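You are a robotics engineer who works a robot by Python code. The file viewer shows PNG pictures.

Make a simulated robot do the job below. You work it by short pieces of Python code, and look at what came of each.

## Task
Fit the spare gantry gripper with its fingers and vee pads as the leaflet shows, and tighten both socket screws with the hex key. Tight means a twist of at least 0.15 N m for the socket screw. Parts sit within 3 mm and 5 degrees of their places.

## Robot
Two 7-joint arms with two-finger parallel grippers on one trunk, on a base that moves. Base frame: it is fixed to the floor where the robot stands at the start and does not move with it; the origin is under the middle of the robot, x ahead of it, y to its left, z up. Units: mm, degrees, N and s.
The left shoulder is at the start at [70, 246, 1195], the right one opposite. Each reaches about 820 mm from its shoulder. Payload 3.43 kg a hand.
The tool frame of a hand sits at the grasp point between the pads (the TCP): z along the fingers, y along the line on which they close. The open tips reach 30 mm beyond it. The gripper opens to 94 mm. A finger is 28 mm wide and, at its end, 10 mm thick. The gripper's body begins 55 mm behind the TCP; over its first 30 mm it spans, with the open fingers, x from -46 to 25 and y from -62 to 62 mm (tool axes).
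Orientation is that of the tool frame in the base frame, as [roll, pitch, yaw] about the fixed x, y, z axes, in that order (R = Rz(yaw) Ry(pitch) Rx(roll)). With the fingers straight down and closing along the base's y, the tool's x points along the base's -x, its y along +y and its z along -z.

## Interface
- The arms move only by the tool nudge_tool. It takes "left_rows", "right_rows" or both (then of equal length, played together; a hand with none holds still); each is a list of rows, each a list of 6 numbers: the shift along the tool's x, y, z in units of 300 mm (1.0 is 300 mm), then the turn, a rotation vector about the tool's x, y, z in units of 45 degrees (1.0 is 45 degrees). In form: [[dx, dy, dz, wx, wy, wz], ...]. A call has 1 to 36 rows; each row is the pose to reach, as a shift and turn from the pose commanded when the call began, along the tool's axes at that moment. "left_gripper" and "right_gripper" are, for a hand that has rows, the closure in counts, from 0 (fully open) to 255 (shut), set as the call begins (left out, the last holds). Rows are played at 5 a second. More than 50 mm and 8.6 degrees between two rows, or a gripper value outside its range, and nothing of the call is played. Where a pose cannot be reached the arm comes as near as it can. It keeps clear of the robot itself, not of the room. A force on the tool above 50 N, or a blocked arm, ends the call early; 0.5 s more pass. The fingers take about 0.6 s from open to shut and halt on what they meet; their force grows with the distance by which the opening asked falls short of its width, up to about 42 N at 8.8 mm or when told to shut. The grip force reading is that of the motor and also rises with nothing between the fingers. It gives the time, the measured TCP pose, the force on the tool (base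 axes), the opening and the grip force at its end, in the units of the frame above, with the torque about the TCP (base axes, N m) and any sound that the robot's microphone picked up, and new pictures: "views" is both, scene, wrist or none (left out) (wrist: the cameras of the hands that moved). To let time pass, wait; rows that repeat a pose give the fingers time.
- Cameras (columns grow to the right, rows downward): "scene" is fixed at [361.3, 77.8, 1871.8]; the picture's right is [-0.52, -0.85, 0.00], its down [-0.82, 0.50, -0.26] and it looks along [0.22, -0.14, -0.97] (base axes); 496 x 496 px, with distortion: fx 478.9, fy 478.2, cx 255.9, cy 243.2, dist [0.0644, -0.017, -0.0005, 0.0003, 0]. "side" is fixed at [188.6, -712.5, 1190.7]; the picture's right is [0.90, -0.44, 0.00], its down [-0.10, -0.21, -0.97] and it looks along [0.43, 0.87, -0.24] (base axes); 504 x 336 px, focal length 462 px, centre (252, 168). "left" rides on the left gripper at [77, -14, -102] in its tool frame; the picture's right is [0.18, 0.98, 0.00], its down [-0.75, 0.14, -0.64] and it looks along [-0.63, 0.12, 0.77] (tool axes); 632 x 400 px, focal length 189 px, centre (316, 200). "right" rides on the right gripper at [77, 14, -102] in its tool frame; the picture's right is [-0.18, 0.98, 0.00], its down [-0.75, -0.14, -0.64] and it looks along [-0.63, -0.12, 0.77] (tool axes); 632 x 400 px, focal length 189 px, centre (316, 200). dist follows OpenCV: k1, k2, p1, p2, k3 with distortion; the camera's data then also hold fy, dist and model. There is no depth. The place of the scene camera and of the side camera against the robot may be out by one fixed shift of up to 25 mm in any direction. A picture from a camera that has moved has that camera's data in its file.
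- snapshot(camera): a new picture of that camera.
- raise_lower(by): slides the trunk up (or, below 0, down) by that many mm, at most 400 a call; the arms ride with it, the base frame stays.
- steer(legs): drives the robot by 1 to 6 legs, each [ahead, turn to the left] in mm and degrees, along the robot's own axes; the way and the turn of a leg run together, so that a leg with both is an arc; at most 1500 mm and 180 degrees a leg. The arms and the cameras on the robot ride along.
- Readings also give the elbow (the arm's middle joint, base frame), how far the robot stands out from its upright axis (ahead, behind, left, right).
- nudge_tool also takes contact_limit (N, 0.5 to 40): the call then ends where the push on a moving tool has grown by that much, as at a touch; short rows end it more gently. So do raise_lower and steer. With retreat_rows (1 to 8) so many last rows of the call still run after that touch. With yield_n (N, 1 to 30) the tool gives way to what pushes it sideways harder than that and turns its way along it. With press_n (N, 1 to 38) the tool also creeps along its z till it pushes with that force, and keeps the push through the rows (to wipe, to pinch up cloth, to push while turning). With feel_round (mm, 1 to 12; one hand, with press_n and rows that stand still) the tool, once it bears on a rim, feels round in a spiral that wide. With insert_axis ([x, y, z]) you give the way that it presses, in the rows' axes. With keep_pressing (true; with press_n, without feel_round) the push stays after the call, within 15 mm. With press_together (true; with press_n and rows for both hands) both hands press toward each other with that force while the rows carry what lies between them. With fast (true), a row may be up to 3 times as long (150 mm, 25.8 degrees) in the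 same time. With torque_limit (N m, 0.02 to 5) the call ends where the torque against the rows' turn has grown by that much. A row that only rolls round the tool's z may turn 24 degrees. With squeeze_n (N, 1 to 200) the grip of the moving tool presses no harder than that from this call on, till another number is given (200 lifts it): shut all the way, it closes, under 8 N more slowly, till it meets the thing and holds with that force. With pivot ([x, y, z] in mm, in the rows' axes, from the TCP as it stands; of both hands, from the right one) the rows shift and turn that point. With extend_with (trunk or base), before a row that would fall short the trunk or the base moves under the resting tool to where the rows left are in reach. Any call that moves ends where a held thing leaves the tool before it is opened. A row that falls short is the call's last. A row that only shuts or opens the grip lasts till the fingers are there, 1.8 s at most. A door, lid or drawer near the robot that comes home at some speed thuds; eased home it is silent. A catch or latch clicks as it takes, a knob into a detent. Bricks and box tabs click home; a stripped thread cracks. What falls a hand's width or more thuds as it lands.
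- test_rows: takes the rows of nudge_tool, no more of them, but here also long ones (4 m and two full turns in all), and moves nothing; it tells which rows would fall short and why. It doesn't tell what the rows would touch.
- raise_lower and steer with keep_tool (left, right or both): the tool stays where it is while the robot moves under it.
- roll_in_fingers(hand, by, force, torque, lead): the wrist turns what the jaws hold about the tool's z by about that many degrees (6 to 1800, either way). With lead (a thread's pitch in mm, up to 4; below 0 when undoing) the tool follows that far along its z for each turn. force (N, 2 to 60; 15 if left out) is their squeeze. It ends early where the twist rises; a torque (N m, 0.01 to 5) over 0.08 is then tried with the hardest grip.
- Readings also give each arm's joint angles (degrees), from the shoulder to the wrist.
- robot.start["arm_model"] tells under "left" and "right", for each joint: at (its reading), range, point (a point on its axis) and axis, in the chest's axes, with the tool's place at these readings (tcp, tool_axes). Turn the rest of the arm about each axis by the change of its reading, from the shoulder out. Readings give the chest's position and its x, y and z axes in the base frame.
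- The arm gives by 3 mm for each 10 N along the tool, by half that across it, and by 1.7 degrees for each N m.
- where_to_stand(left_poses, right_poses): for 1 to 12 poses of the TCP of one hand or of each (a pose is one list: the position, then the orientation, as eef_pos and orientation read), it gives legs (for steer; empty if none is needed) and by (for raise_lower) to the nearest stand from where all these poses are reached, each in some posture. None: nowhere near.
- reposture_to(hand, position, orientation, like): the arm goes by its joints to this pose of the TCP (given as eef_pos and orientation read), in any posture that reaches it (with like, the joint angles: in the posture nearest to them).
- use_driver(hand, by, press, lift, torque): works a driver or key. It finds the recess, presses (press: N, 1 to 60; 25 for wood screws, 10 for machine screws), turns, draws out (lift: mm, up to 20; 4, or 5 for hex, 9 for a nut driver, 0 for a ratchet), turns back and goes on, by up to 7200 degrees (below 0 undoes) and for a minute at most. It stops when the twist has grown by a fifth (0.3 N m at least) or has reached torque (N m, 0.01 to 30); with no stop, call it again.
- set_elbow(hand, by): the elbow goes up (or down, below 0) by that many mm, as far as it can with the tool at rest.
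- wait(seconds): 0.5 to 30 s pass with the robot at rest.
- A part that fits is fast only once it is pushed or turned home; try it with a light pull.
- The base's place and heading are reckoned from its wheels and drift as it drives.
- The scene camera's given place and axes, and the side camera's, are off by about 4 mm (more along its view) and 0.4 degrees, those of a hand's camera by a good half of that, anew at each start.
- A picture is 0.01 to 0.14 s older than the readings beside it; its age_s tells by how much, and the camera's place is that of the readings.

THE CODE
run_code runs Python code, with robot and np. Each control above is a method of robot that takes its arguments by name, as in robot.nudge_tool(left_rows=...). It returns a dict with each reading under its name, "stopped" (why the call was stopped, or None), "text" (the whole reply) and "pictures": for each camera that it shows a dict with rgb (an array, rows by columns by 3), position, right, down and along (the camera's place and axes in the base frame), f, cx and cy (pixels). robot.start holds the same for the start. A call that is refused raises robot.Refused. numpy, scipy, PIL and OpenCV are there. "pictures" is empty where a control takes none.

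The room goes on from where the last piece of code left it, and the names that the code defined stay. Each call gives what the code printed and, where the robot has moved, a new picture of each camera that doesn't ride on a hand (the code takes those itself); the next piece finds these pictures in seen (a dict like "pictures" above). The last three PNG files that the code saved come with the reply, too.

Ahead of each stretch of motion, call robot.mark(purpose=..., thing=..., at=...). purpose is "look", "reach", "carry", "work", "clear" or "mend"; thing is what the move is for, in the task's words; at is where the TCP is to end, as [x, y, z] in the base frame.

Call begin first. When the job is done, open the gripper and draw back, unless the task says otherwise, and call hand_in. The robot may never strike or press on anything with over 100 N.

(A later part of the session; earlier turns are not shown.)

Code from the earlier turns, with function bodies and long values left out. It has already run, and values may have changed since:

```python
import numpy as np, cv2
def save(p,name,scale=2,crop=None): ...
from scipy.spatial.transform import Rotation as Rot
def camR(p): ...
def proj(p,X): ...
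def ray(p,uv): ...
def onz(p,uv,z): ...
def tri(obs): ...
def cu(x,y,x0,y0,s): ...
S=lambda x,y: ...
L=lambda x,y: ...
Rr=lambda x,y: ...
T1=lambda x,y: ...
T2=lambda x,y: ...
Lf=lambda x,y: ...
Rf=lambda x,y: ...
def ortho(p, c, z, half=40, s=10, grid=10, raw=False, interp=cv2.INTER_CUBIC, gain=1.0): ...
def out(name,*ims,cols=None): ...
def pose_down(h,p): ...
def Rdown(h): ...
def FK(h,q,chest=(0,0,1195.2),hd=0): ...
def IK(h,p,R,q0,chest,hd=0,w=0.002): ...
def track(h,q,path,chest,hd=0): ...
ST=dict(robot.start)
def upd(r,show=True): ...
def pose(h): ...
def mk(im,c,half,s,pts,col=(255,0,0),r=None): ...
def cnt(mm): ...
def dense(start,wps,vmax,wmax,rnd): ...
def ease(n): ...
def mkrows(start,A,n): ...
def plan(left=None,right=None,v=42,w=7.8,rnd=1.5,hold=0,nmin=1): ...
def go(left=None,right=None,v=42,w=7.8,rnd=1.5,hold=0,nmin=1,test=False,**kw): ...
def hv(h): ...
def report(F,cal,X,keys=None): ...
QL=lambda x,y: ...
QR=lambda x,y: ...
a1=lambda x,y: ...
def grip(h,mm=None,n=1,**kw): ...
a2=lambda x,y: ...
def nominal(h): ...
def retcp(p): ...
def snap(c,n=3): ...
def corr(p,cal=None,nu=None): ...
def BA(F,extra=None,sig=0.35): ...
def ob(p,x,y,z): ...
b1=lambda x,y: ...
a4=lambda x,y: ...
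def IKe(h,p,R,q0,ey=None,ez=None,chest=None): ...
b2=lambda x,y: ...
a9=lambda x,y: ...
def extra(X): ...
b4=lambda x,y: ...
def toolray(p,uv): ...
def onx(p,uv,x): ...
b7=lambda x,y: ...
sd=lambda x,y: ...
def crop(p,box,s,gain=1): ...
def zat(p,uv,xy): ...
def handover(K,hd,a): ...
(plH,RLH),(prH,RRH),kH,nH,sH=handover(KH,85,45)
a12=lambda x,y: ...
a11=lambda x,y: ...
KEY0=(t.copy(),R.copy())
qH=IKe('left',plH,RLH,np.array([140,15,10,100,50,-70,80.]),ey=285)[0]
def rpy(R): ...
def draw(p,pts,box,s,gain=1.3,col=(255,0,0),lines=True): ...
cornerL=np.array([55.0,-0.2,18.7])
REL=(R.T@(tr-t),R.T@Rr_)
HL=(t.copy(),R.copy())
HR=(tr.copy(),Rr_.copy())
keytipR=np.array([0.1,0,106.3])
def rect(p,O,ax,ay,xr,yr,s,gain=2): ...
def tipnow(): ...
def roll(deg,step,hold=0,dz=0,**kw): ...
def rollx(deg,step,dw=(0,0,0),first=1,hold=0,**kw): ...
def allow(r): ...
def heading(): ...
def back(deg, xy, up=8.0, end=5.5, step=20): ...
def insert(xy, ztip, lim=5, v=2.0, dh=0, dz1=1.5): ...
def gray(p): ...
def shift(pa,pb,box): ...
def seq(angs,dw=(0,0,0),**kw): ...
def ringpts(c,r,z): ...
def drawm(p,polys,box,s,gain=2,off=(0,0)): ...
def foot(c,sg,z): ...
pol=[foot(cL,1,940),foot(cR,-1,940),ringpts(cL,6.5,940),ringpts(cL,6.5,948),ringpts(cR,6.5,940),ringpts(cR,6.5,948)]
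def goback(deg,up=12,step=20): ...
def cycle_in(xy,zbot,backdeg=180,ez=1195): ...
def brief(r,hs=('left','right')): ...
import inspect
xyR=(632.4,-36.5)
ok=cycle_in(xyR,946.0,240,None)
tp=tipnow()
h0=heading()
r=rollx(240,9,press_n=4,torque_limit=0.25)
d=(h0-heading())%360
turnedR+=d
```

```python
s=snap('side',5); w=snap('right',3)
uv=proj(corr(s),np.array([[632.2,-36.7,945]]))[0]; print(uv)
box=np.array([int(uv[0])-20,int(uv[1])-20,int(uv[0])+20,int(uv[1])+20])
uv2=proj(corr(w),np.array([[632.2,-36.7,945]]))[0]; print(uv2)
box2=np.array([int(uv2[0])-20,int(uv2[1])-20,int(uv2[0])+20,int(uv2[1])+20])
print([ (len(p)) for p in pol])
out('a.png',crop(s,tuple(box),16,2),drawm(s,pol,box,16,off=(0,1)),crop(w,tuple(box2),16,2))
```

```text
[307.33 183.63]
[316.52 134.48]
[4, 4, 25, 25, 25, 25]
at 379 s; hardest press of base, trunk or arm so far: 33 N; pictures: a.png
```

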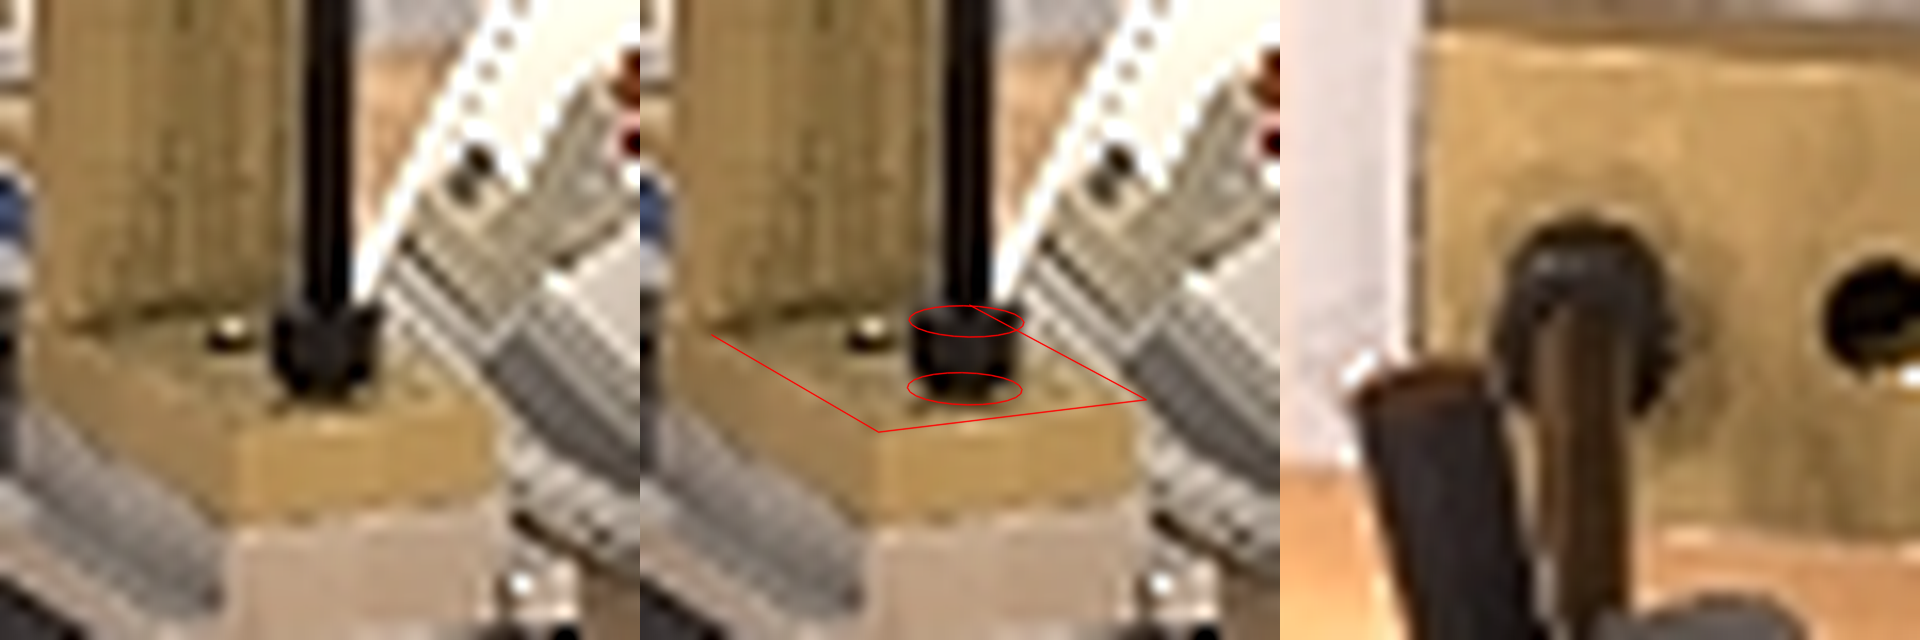

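```python
xyR=(632.0,-36.3)
ok=cycle_in(xyR,945.5,240,1190); print('in',ok)
if ok:
    h0=heading()
    r=rollx(300,9,press_n=4,torque_limit=0.25)
    d=(h0-heading())%360; turnedR+=d; print('turned',d,turnedR,'allow',allow(r))
```

```text
t 382.6 stopped None
  right [631.1, -36.8, 1062.0] [179.8, 0.0, 70.0] F [0.3, 0.2, -0.1] T [-0.01, 0.01, 0.01] open 5.2 q [110, 25, 78, 99, -41, -102, -147] elb [499, -346, 1276]
  >> right joints allow a turn about the tool's z of: [300.0, -60.0]
  tip [631.48 -36.83 955.7 ]
  elbow [510.6, -343.0, 1188.9] tip [631.68 -37.03 956.  ]
t 386.4 stopped None
  right [631.4, -36.3, 1056.8] [179.7, -0.2, 69.7] F [-0.1, 1.0, 2.6] T [0.01, -0.05, -0.01] open 5.2 q [90, 25, 100, 100, -46, -123, -133] elb [511, -346, 1192]
  >> right joints allow a turn about the tool's z of: [360.0, -60.0]
  tip [632.09 -36.05 950.5 ] None
allow [360.0, -60.0] q1 89.9
in False
at 386 s; hardest press of base, trunk or arm so far: 33 N; pictures: scene, side
```

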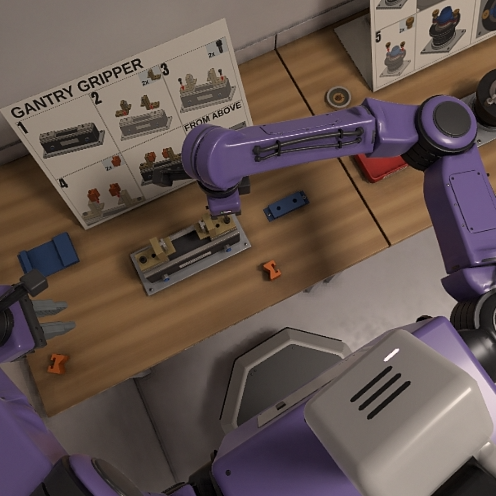

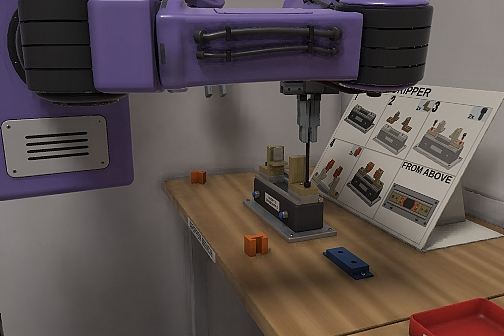

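```python
tp=tipnow(); d=np.r_[0.9*(np.array([631.8,-36.6])-tp[:2]),0]
r=seq([0,0,3,6,8,4,0,-4,-6,-3,0,0],dw=d,press_n=4)
```

```text
t 389.1 stopped None
  right [631.5, -37.1, 1056.3] [-179.8, 0.0, 70.2] F [0.3, -0.5, 4.7] T [0.03, 0.04, 0.01] open 5.2 q [91, 25, 98, 99, -45, -122, -134] elb [514, -346, 1198]
  >> right joints allow a turn about the tool's z of: [360.0, -60.0]
  tip [631.18 -36.88 950.  ] None
at 389 s; hardest press of base, trunk or arm so far: 33 N; pictures: scene, side
```

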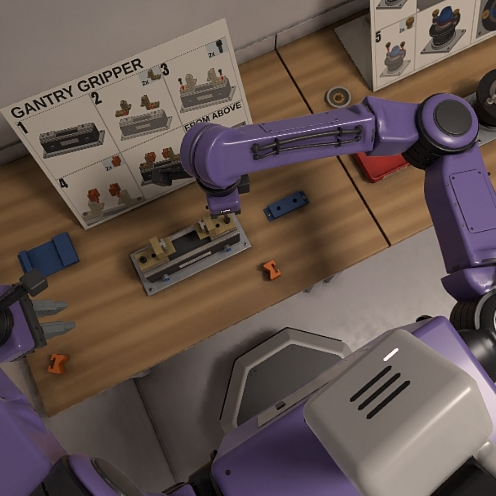

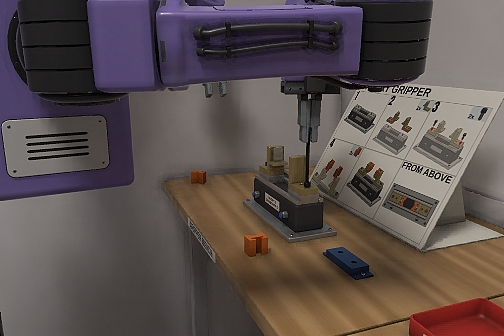

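```python
def lookR(name='a.png',c=(632.2,-36.7,947)):
    s=snap('side',5); w=snap('right',4)
    uv=proj(corr(s),np.array([c]))[0]
    box=np.array([int(uv[0])-20,int(uv[1])-20,int(uv[0])+20,int(uv[1])+20])
    uv2=proj(corr(w),np.array([c]))[0]
    box2=np.array([int(uv2[0])-20,int(uv2[1])-20,int(uv2[0])+20,int(uv2[1])+20])
    out(name,crop(s,tuple(box),16,2),crop(w,tuple(box2),16,2.5))
    return s,w
s,w=lookR()
```

```text
at 389 s; hardest press of base, trunk or arm so far: 33 N; pictures: a.png
```

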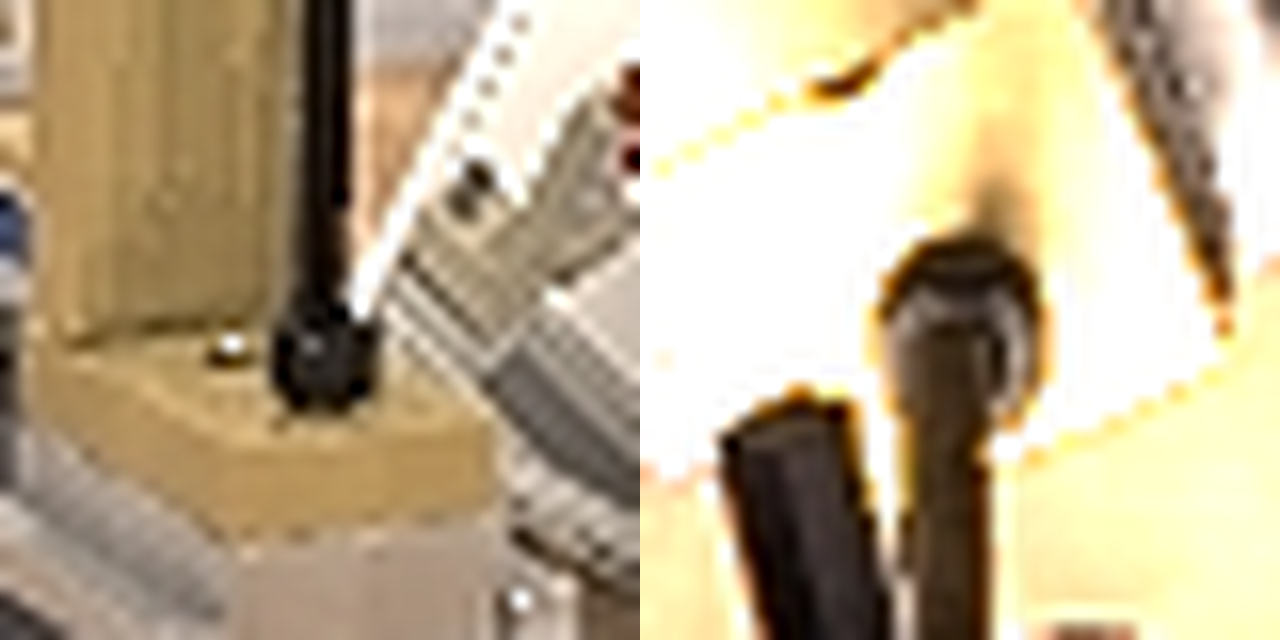

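```python
r=seq([0,0,3,6,8,4,0,-4,-6,-3,0,0],dw=(0.85,-0.1,0),press_n=4)
```

```text
t 391.8 stopped None
  right [631.5, -36.9, 1056.3] [179.6, 0.0, 70.2] F [-1.4, -0.8, 3.4] T [-0.07, -0.02, 0.02] open 5.2 q [92, 26, 97, 99, -46, -121, -135] elb [512, -346, 1204]
  >> right joints allow a turn about the tool's z of: [360.0, -60.0]
  tip [632.23 -37.06 950.  ] None
at 392 s; hardest press of base, trunk or arm so far: 33 N; pictures: scene, side
```

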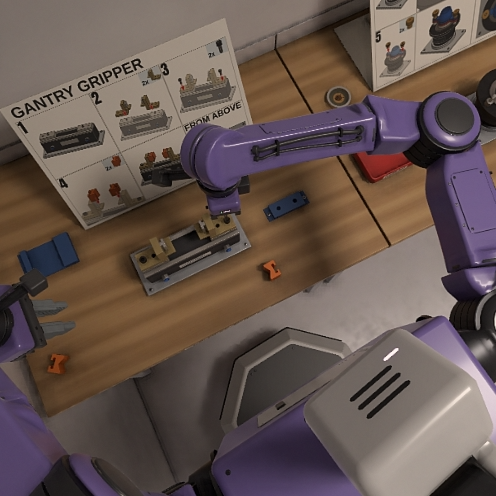

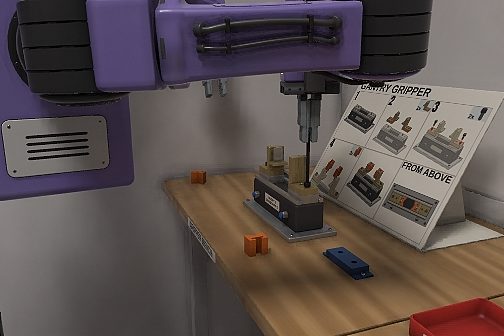

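```python
def lookR(name='a.png',c=(632.2,-36.7,947),g=1.2):
    s=snap('side',6); w=snap('right',6)
    uv=proj(corr(s),np.array([c]))[0]
    box=np.array([int(uv[0])-14,int(uv[1])-14,int(uv[0])+14,int(uv[1])+14])
    uv2=proj(corr(w),np.array([c]))[0]
    box2=np.array([int(uv2[0])-14,int(uv2[1])-14,int(uv2[0])+14,int(uv2[1])+14])
    print(box,box2)
    out(name,crop(s,tuple(box),24,2),crop(w,tuple(box2),24,g))
    return s,w
s,w=lookR(g=1.8)
g=w['rgb'].astype(float).mean(2); uv2=proj(corr(w),np.array([(632.2,-36.7,947)]))[0].astype(int)
np.set_printoptions(linewidth=200)
print(uv2); print(g[uv2[1]-6:uv2[1]+14,uv2[0]-8:uv2[0]+9].round(0).astype(int))
```

```text
[293 168 321 196] [301 119 329 147]
[315 133]
[[175 169 162 154 163  84  27  13  10  11  26  57  77 102 122 135 143]
 [175 173 173 150  46  14  11  16  17  17  10  24 101 106 127 135 141]
 [176 176 184  75  14  12  11  14   9   9  13   9  35 136 138 140 141]
 [180 182 173  39  10  45  34  27  24  21  15   7  16  89 149 145 145]
 [182 186 153  33  53  51  47  39  28  33  17  31  18  92 163 152 151]
 [182 192 126  52  72  59  21  17  18  18  21  43  21  71 171 156 154]
 [183 200  82  64  75  46  27  19  20  18  24  57  38  74 176 162 159]
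 [189 207  90  69  67  28  30  22  21  20  28  41  41  77 180 163 160]
 [215 224 153  82  70  29  31  19  18  17  30  61  41  80 187 171 163]
 [100 106  38  85  87  30  29  19  22  17  30  62  35  83 184 171 166]
 [ 15  16  22  75  85  45  30  20  23  18  27  51  56 178 184 178 177]
 [ 16  10  59 208  92  26  28  23  22  17  20  62 161 194 190 192 144]
 [ 21  13  46 196 222  58  27  20  22  16  49 185 211 198 142  93 101]
 [ 22  15  33 158 236  60  24  22  22  16  44 169 149  95 100 105 110]
 [ 22  17  20 114 240  60  22  21  18  14  29 104  99  99 107 110 110]
 [ 22  20   9  68 245  63  22  21  18  16  30 107 107 104 107 111 111]
 [ 23  20  12  66 244  64  24  22  21  16  32 108 107 102 105 109 111]
 [ 23  20  14  22 116  27  26  20  18  14  30 106 106 102 103 105 106]
 [ 22  20  15  20  93  30  30  21  22  16  29 106 106 102 102 105 106]
 [ 22  18  16  17  73  30  31  21  22  18  26  93 105 100 100 103 106]]
at 392 s; hardest press of base, trunk or arm so far: 33 N; pictures: a.png
```

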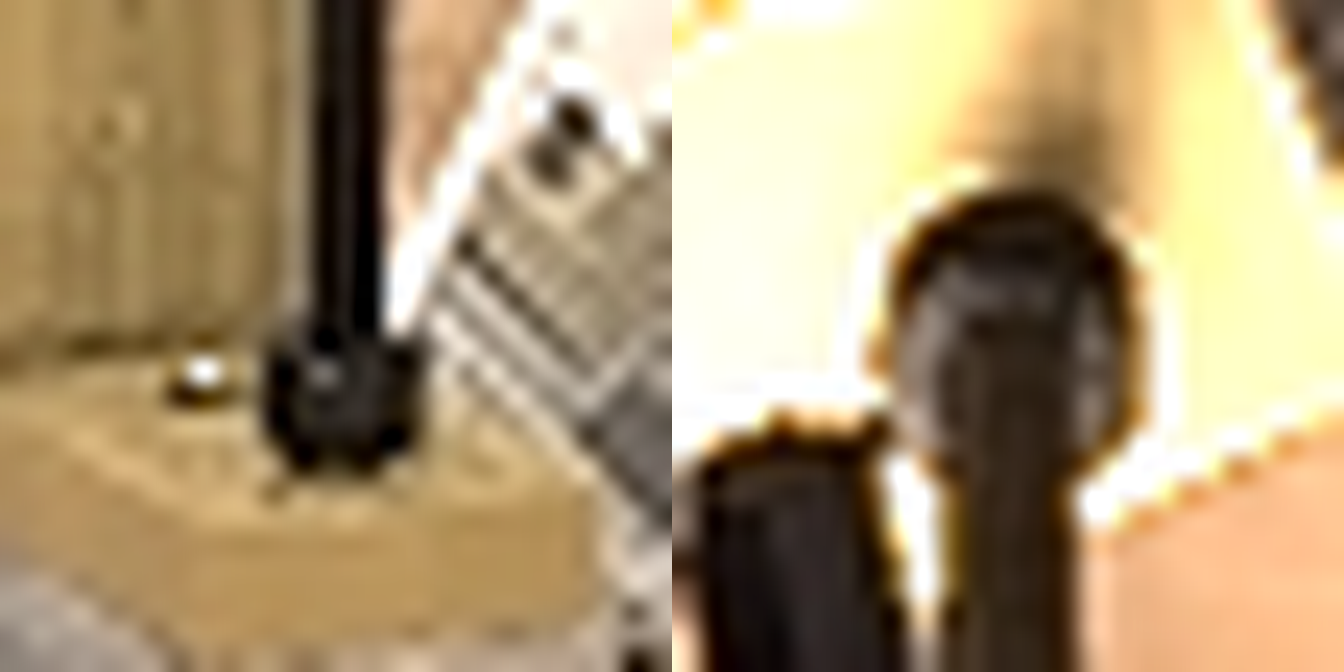

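```python
h0=heading()
r=rollx(60,5,dw=(0,0.55,0),press_n=5)
print(allow(r))
```

```text
t 394.7 stopped None
  right [632.2, -37.4, 1052.2] [-179.9, -0.2, 9.8] F [-0.3, -1.6, 4.7] T [-0.13, 0.05, 0.01] open 5.2 q [105, 26, 82, 100, -44, -105, -84] elb [502, -348, 1255]
  >> right joints allow a turn about the tool's z of: [320.0, -120.0]
  tip [632.63 -37.14 945.9 ] None
[320.0, -120.0]
at 395 s; hardest press of base, trunk or arm so far: 33 N; pictures: scene, side
```

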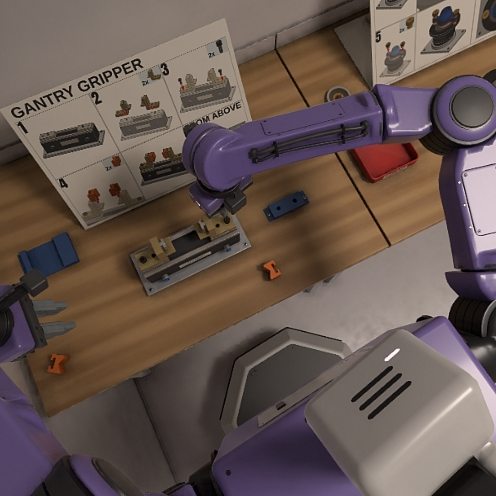

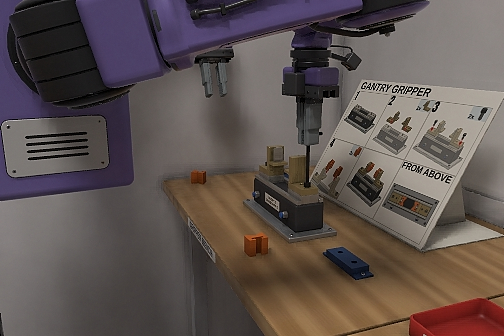

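```python
h0=heading()
r=rollx(230,8,dw=(-0.2,0.5,0),press_n=4,torque_limit=0.25)
d=(h0-heading())%360; turnedR+=d+30; print('turned',d,turnedR,'allow',allow(r))
```

```text
t 401.1 stopped None
  right [632.7, -35.7, 1051.1] [-180.0, 0.1, 139.9] F [-0.1, -1.4, 2.3] T [-0.08, 0.11, 0.01] open 5.2 q [150, -6, 30, 99, 4, -61, 94] elb [404, -202, 1423]
  >> right joints allow a turn about the tool's z of: [50.0, -350.0]
  tip [632.77 -35.76 944.8 ] None
turned 229.9 1002.4 allow [50.0, -350.0]
at 401 s; hardest press of base, trunk or arm so far: 33 N; pictures: scene, side
```

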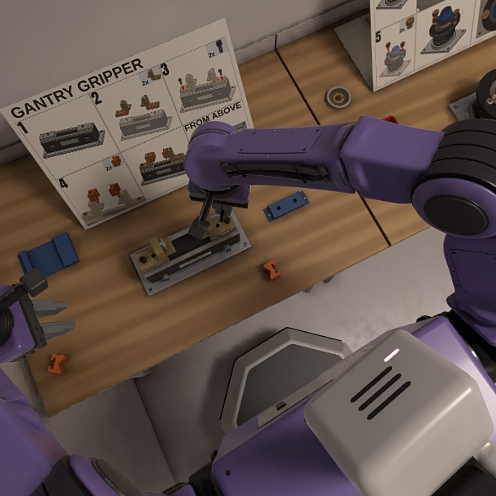

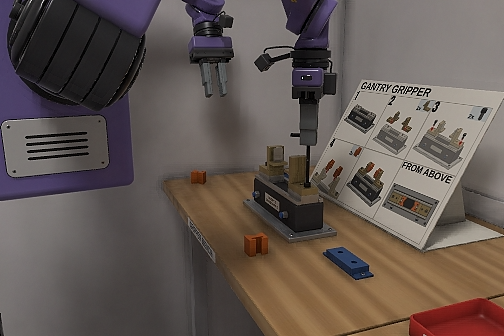

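```python
xyR=(632.3,-36.4)
r=goback(300,up=12.5)
if not r['stopped']:
    r=upd(robot.set_elbow(hand='right',by=float(1185-r['right_elbow'][2])),False); print('  elbow',r['right_elbow'],'tip',tipnow())
    tp=tipnow(); d=np.r_[0.7*(np.array(xyR)-tp[:2]),0]
    r=seq([0,0,0,0,-3,-5,-2,2,6,10,14,18],dw=d,press_n=4); print(allow(r))
```

```text
t 405.4 stopped None
  right [633.3, -35.3, 1060.6] [-179.9, 0.0, 80.0] F [0.0, 0.1, -0.5] T [0.03, -0.02, -0.02] open 5.2 q [99, 26, 90, 99, -44, -114, -149] elb [508, -348, 1228]
  >> right joints allow a turn about the tool's z of: [360.0, -50.0]
  tip [633.13 -35.17 954.3 ]
  elbow [516.2, -342.4, 1189.1] tip [632.84 -34.77 954.5 ]
t 409.4 stopped None
  right [632.3, -37.8, 1051.2] [180.0, 0.1, 62.0] F [-1.0, 0.1, 3.4] T [-0.16, 0.05, 0.02] open 5.2 q [92, 26, 96, 100, -46, -119, -128] elb [511, -350, 1200]
  >> right joints allow a turn about the tool's z of: [360.0, -70.0]
  tip [632.26 -37.88 944.9 ] None
[360.0, -70.0]
at 409 s; hardest press of base, trunk or arm so far: 33 N; pictures: scene, side
```

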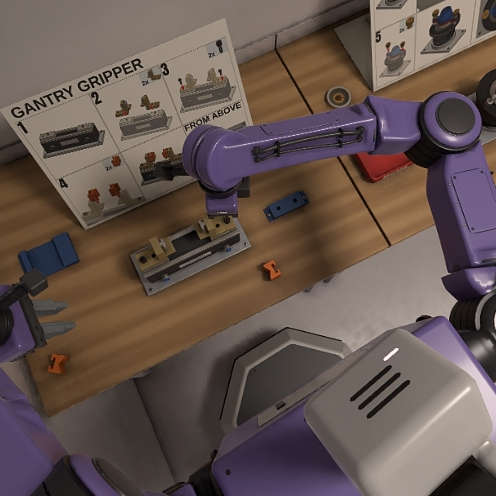

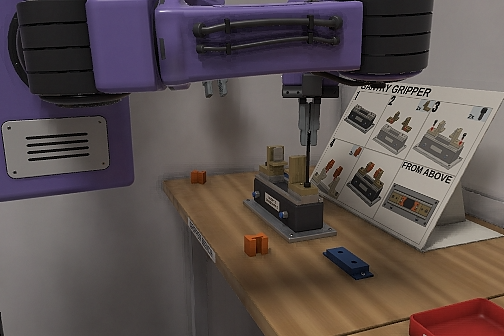

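```python
h0=heading()
r=rollx(252,7,dw=(0,0.9,0),press_n=5,torque_limit=0.25)
d=(h0-heading())%360; turnedR+=d+18; print('turned',d,turnedR,'allow',allow(r))
```

```text
t 417.5 stopped stopped in row 31 (right hand): the torque grew by the amount asked; the commanded pose is now the measured one
  right [632.7, -35.9, 1049.5] [179.8, -0.3, -148.3] F [-0.5, -0.3, 1.2] T [-0.01, 0.05, -0.01] open 5.2 q [138, 10, 46, 99, -21, -71, 44] elb [444, -275, 1385]
  >> right joints allow a turn about the tool's z of: [130.0, -280.0]
  tip [631.95 -35.93 943.2 ] None
turned 210.3 1230.7 allow [130.0, -280.0]
at 418 s; hardest press of base, trunk or arm so far: 33 N; pictures: scene, side
```

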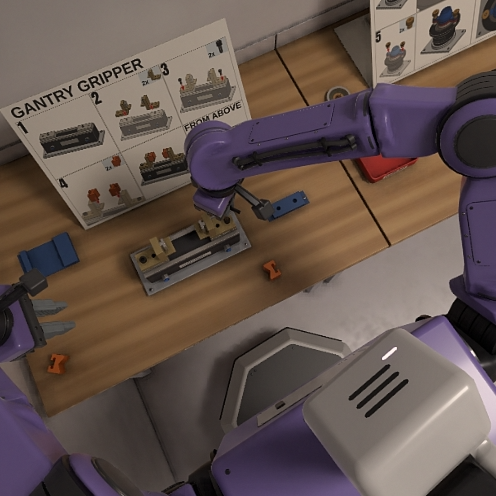

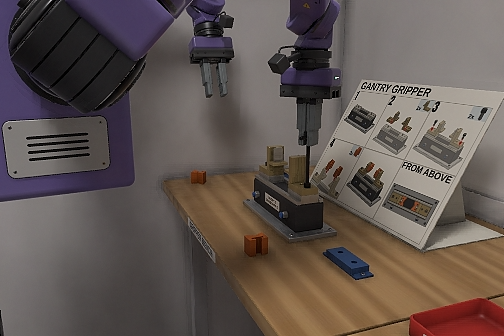

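```python
r=rollx(6,1.5,hold=2,press_n=6); print(r['text'])
```

```text
t 419.0 stopped None
  right [632.6, -36.0, 1049.5] [179.9, -0.2, -153.5] F [-1.2, -2.5, 4.8] T [-0.04, 0.08, 0.29] open 5.2 q [139, 9, 44, 99, -19, -70, 47] elb [445, -269, 1389]
  >> right joints allow a turn about the tool's z of: [130.0, -290.0]
  tip [632.1  -36.04 943.2 ] [-0.25, -1.76, 5.73]
time: 419.0
left_eef_pos: [585.0, 289.4, 1110.9]
left_orientation: [-179.9, -20.2, -94.8]
left_wrist_force: [0.3, 0.3, -0.1]
left_mean force: [0.09, 0.2, -0.39]
left_torque: [-0.07, 0.02, 0.03]
left_opening: 23.3
left_grip_force: 0.0
left_joint angles: [167.8, -3.9, -20.9, 116.2, 50.7, -77.5, 72.0]
left_elbow: [327.8, 236.0, 1463.9]
right_eef_pos: [632.6, -36.0, 1049.5]
right_orientation: [179.9, -0.2, -153.5]
right_wrist_force: [-1.2, -2.5, 4.8]
right_mean force: [-0.25, -1.76, 5.73]
right_torque: [-0.04, 0.08, 0.29]
right_opening: 5.2
right_grip_force: 42.2
right_joint angles: [138.8, 8.7, 44.3, 99.2, -19.2, -70.2, 47.4]
right_elbow: [445.0, -268.8, 1389.4]
right joints allow a turn about the tool's z of: [130.0, -290.0]
trunk travel left (down, up): [-766.0, 74.0]
robot x, y, heading: [167.4, -3.5, -0.0]
stands out: [521.0, 272.0, 413.0, 336.0]
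chest position: [168.1, -1.0, 1185.1]
chest axes: [[1.0, -0.0028, 0.0002], [0.0028, 1.0, 0.0], [-0.0002, 0.0, 1.0]]
hardest press of base, trunk or arm so far: 33 N
stops so far: 1
at 419 s; hardest press of base, trunk or arm so far: 33 N; pictures: scene, side
```

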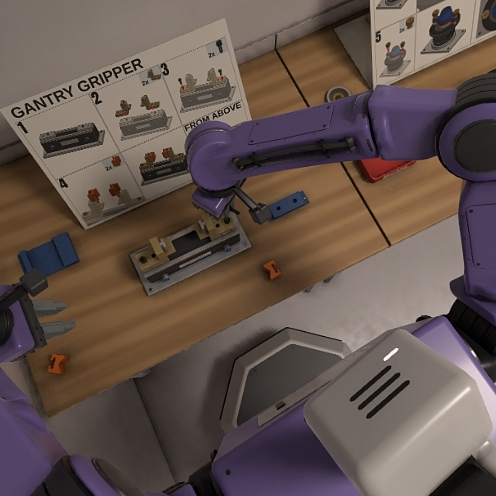

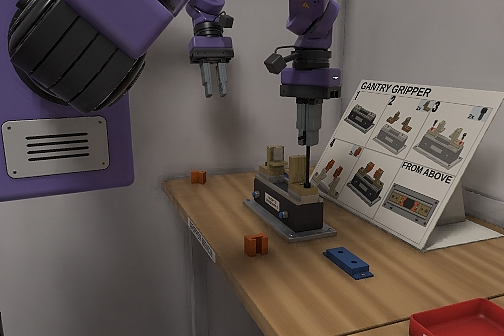

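```python
s,w=lookR(g=1.5,c=(632.2,-36.7,944))
print('keytipR',keytipR,'cornerL',cornerL)
print('REL',REL)
print('HL',HL,'HR',HR)
print(plH,rpy(RLH),prH,rpy(RRH),kH,nH)
print('KEY0',KEY0)
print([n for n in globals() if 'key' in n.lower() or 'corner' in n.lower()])
print('qH',qH)
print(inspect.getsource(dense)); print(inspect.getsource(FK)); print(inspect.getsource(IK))
```

```text
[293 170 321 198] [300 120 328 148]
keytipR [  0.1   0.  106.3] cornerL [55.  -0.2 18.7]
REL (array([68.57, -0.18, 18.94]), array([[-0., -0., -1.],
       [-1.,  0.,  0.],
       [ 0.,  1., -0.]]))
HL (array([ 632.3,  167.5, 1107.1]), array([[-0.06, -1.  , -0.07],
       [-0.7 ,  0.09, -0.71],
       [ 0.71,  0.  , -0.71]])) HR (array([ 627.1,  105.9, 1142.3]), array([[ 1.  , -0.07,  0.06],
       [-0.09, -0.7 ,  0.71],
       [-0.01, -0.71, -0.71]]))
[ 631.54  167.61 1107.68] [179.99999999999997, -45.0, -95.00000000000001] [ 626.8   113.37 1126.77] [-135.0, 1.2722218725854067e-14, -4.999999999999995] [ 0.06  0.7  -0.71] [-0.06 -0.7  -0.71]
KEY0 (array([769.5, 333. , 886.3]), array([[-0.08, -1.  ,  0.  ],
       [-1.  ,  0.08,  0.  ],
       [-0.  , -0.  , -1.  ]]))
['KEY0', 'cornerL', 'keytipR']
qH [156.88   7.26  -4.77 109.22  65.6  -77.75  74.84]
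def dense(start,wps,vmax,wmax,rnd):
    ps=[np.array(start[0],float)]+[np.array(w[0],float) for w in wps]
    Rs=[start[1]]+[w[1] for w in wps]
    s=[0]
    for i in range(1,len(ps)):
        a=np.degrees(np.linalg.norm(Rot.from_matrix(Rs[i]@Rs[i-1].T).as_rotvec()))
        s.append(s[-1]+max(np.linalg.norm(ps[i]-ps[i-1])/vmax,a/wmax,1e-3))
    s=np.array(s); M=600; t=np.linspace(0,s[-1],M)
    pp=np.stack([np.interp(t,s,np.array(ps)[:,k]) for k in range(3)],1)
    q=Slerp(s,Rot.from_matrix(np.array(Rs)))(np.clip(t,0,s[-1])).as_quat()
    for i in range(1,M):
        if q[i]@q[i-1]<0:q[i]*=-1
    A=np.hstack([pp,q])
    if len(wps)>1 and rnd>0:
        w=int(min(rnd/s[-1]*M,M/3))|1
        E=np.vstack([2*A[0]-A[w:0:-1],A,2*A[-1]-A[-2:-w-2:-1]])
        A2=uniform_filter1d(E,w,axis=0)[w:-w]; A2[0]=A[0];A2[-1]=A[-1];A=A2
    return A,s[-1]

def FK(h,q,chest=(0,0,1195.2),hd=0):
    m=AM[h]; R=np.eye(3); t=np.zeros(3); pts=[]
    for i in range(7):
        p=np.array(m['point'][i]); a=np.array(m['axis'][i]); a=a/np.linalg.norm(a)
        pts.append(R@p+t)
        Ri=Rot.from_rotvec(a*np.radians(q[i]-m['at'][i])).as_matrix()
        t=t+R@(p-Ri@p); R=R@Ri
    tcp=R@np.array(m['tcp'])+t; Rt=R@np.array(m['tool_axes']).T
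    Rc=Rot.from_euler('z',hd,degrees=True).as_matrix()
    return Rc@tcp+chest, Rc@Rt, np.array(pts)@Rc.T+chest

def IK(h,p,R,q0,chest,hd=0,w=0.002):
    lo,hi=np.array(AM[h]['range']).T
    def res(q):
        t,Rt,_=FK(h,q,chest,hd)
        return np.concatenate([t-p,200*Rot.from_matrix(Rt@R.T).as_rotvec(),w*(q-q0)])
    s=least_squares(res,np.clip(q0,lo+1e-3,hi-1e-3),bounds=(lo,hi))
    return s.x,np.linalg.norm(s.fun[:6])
at 419 s; hardest press of base, trunk or arm so far: 33 N; pictures: a.png
```

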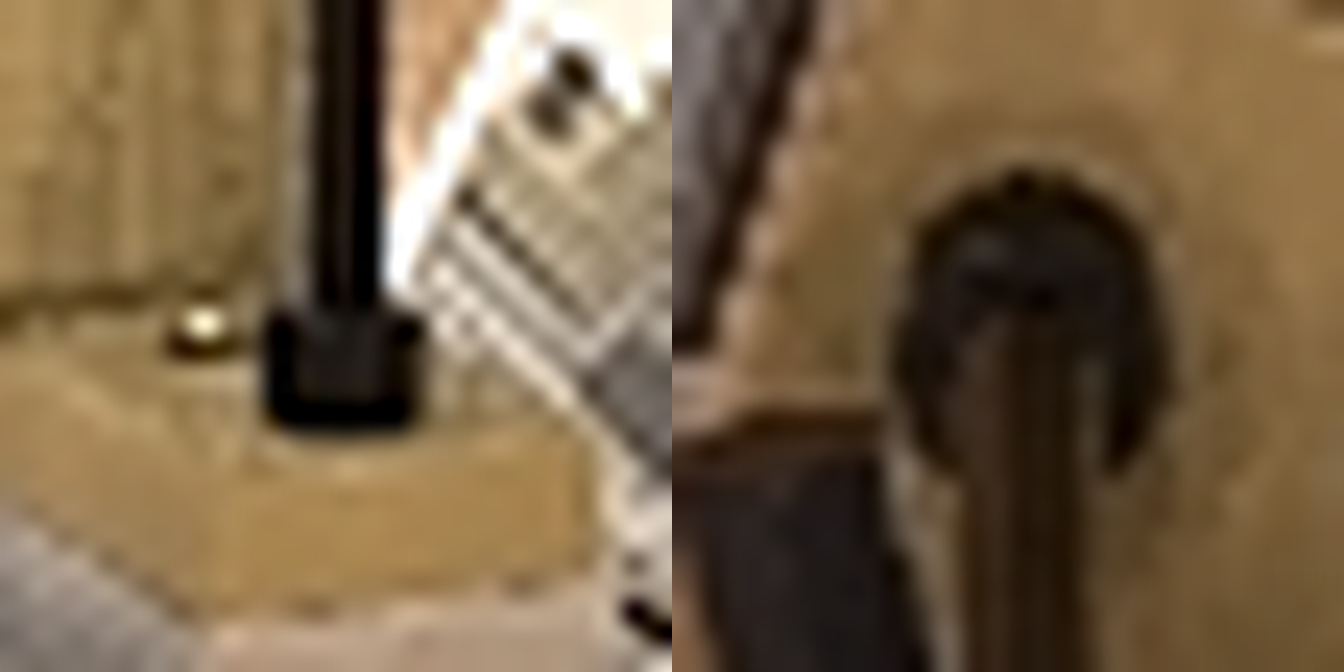

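```python
t,R=pose('right')
Rb=Rot.from_euler('z',3.5,degrees=True).as_matrix()@R
Rmid=Rdown(265)
pathR=[(t+[0,0,25],Rb),(np.array([631,-30,1125.]),Rdown(250)),(np.array([628,30,1142.]),Rot.from_euler('xyz',[-165,0,-50],degrees=True).as_matrix()),(HR[0],HR[1])]
q=np.array(ST['right_joint angles']); CH=np.array(ST['chest position'])
track('right',q,pathR,CH)
preL=(HL[0]-38*HL[1][:,2],HL[1])
track('left',np.array(ST['left_joint angles']),[preL,HL],CH)
for p,Rr in pathR: print(p+Rr@keytipR)
go(right=pathR,left=[preL],test=True)
```

```text
right [ 633.  -36. 1074.] err 0.0 q [140.  10.  46.  98. -17. -75.  45.] elbow [ 438. -277. 1394.]
right [ 631.  -30. 1125.] err 0.0 q [137.  16.  57.  95. -19. -89.  15.] elbow [ 445. -301. 1383.]
right [ 628.   30. 1142.] err 0.0 q [127.  19.  74.  99. -40. -84. -31.] elbow [ 470. -314. 1348.]
right [ 627.  106. 1142.] err 0.0 q [100.  25.  93. 100. -55. -60. -85.] elbow [ 508. -344. 1236.]
left [ 635.  194. 1134.] err 0.0 q [160.   9.  -8. 106.  65. -86.  81.] elbow [ 363.  294. 1443.]
left [ 632.  168. 1107.] err 0.0 q [158.   7.  -5. 108.  66. -80.  76.] elbow [ 375.  282. 1440.]
[632.1  -36.07 968.2 ]
[ 630.97  -30.09 1018.7 ]
[ 649.14   47.61 1039.32]
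[ 633.11  180.96 1067.27]
23 every row is in reach
at 419 s; hardest press of base, trunk or arm so far: 33 N; pictures: scene, side
```

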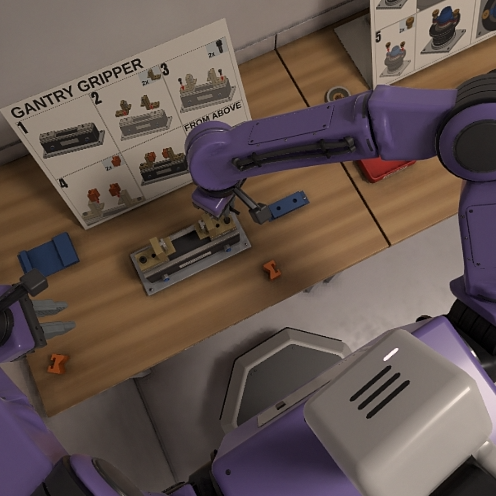

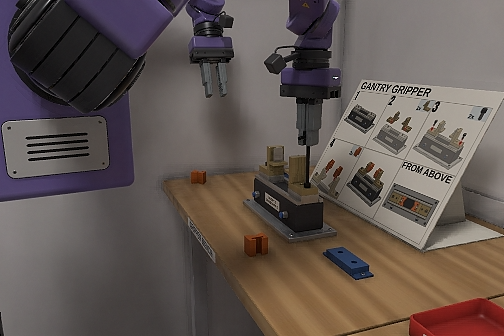

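```python
robot.mark(purpose="carry",thing="hex key",at=[627,106,1142])
rows=[[0,0,0,0,0,-2/45],[0,0,0,0,0,-3.5/45],[0,0,-2/300,0,0,-3.5/45],[0,0,-6/300,0,0,-3.5/45],[0,0,-14/300,0,0,-3.5/45]]
r=upd(robot.nudge_tool(right_rows=rows),False); brief(r,['right']); print(tipnow())
if not r['stopped']:
    t,R=pose('right')
    pathR=[(t+[0,0,25],R)]+pathR[1:]
    r=go(right=pathR,left=[preL],left_gripper=cnt(24))
    print(tipnow())
    w=snap('right',3); l=snap('left',3)
    out('a.png',crop(w,(166,0,466,300),3),crop(l,(166,50,466,350),3))
```

```text
t 420.4 stopped None
  right [633.0, -36.8, 1062.5] [179.9, -0.1, -150.8] F [-1.1, -0.2, -0.4] T [0.01, 0.01, 0.0] open 5.2 q [140, 9, 45, 99, -18, -72, 45] elb [440, -276, 1393]
  >> right joints allow a turn about the tool's z of: [130.0, -280.0]
[632.66 -36.78 956.2 ]
t 425.6 stopped None
  left [635.4, 193.9, 1135.1] [179.9, -45.0, -94.9] F [-0.3, 0.4, -1.0] T [0.01, 0.0, 0.0] open 23.3 q [160, 9, -8, 106, 65, -86, 81] elb [362, 292, 1444]
  right [626.5, 106.1, 1140.2] [-135.0, 0.6, -4.8] F [0.2, 0.0, -0.4] T [0.0, 0.02, 0.03] open 5.2 q [100, 25, 93, 100, -54, -60, -86] elb [509, -341, 1238]
  >> left joints allow a turn about the tool's z of: [310.0, -90.0]
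  >> right joints allow a turn about the tool's z of: [340.0, -100.0]
[ 632.1   181.06 1065.04]
at 426 s; hardest press of base, trunk or arm so far: 33 N; pictures: scene, side, a.png
```

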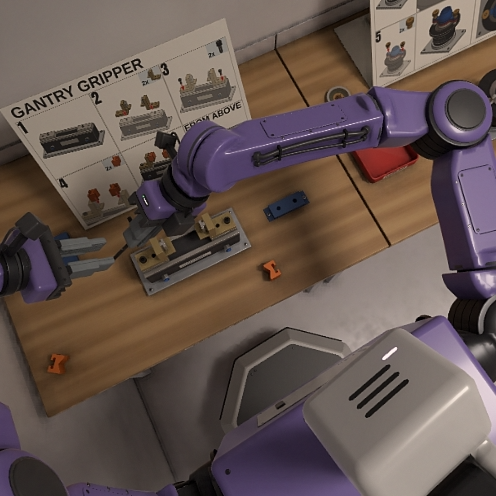

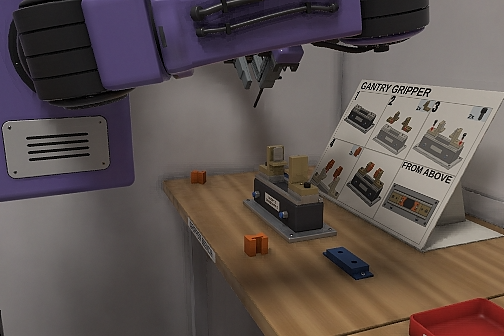

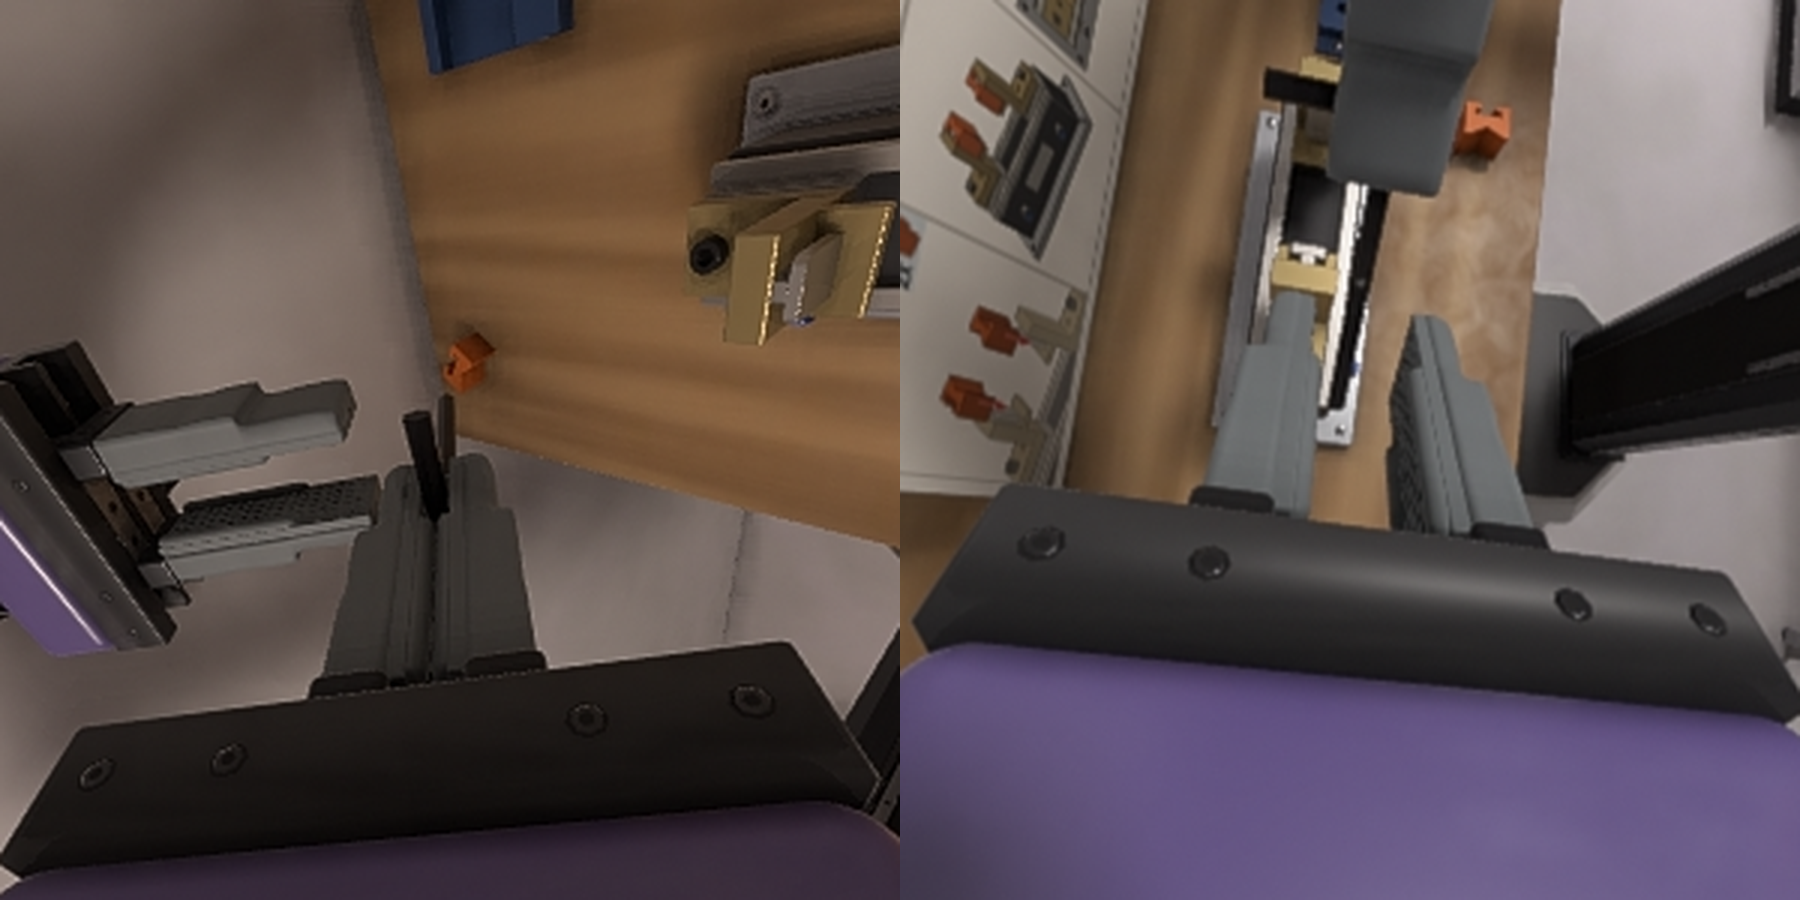

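```python
pR,RR=pose('right'); RLt=RR@REL[1].T; pLt=pR-RLt@REL[0]
print(pLt,rpy(RLt))
robot.mark(purpose="reach",thing="hex key",at=[float(x) for x in pLt.round(0)])
r=go(left=[(pLt,RLt)],v=14)
pL,RL=pose('left'); pR,RR=pose('right')
print('key axis in left frame',RL.T@(pR+RR@np.array([0,0,68.5])-pL), 'dir',RL.T@RR[:,2])
w=snap('right',3); l=snap('left',3)
out('a.png',crop(w,(216,50,416,250),4),crop(l,(216,50,416,250),4))
```

```text
[ 631.42  167.66 1104.89] [179.5578344469211, -45.19973179759165, -94.59825119493806]
t 427.1 stopped None
  left [631.2, 168.6, 1104.7] [179.3, -45.5, -94.6] F [0.4, 0.8, -0.3] T [-0.01, -0.03, 0.04] open 23.3 q [158, 7, -5, 109, 66, -79, 76] elb [376, 285, 1441]
  >> left joints allow a turn about the tool's z of: [310.0, -100.0]
key axis in left frame [ 0.49  0.12 19.1 ] dir [-1.    0.   -0.01]
at 427 s; hardest press of base, trunk or arm so far: 33 N; pictures: scene, side, a.png
```

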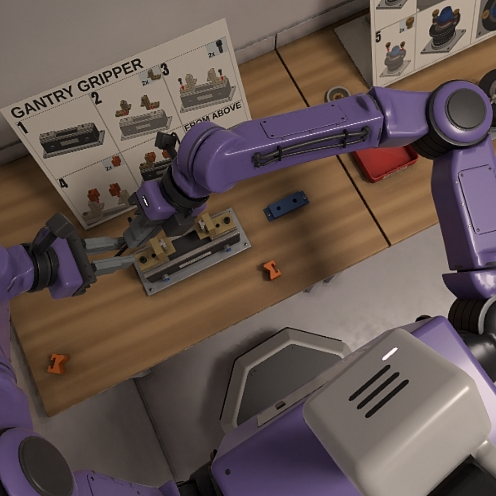

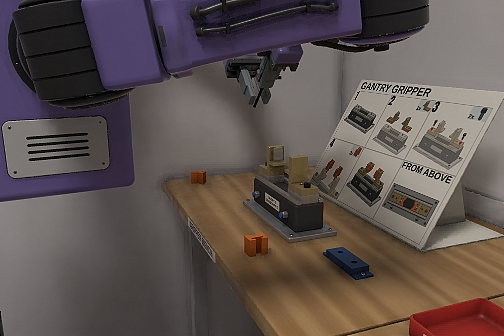

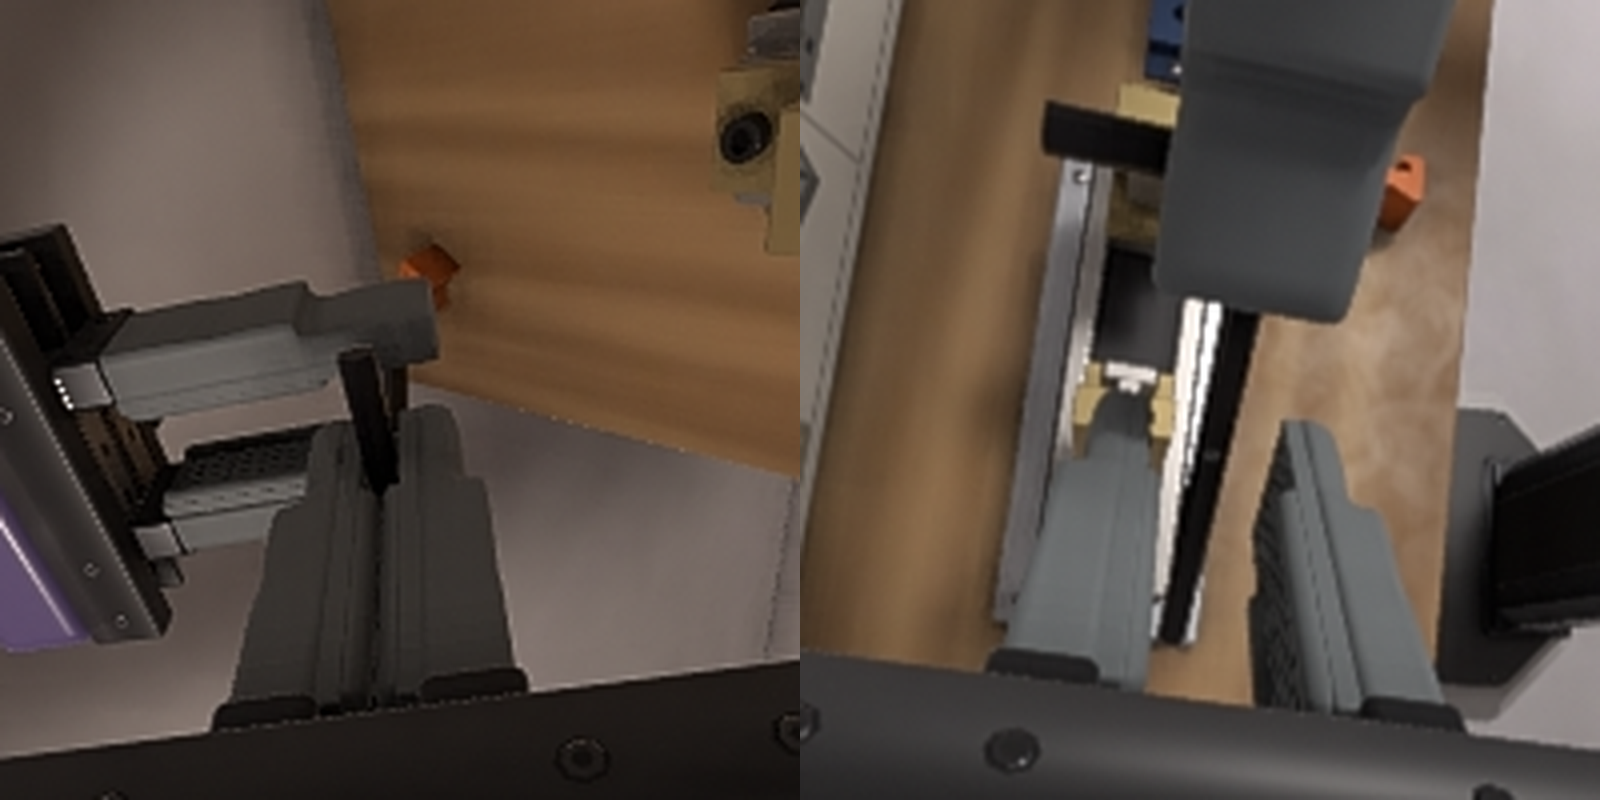

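```python
r=grip('left'); brief(r,['right'])
l=snap('left',3)
out('a.png',crop(l,(216,50,416,250),4))
```

```text
t 427.6 stopped None
  left [631.6, 168.3, 1104.6] [179.5, -45.1, -94.5] F [2.4, -0.2, -0.4] T [-0.03, 0.12, 0.14] open 5.6 q [158, 7, -5, 109, 66, -79, 76] elb [377, 283, 1439]
  >> left joints allow a turn about the tool's z of: [310.0, -100.0]
t 427.6 stopped None
  right [626.1, 105.6, 1141.7] [-134.9, 0.7, -5.0] F [-2.4, 0.5, -0.2] T [0.0, -0.03, 0.0] open 5.2 q [100, 25, 93, 100, -54, -60, -85] elb [509, -341, 1238]
  >> left joints allow a turn about the tool's z of: [310.0, -100.0]
at 428 s; hardest press of base, trunk or arm so far: 33 N; pictures: scene, side, a.png
```

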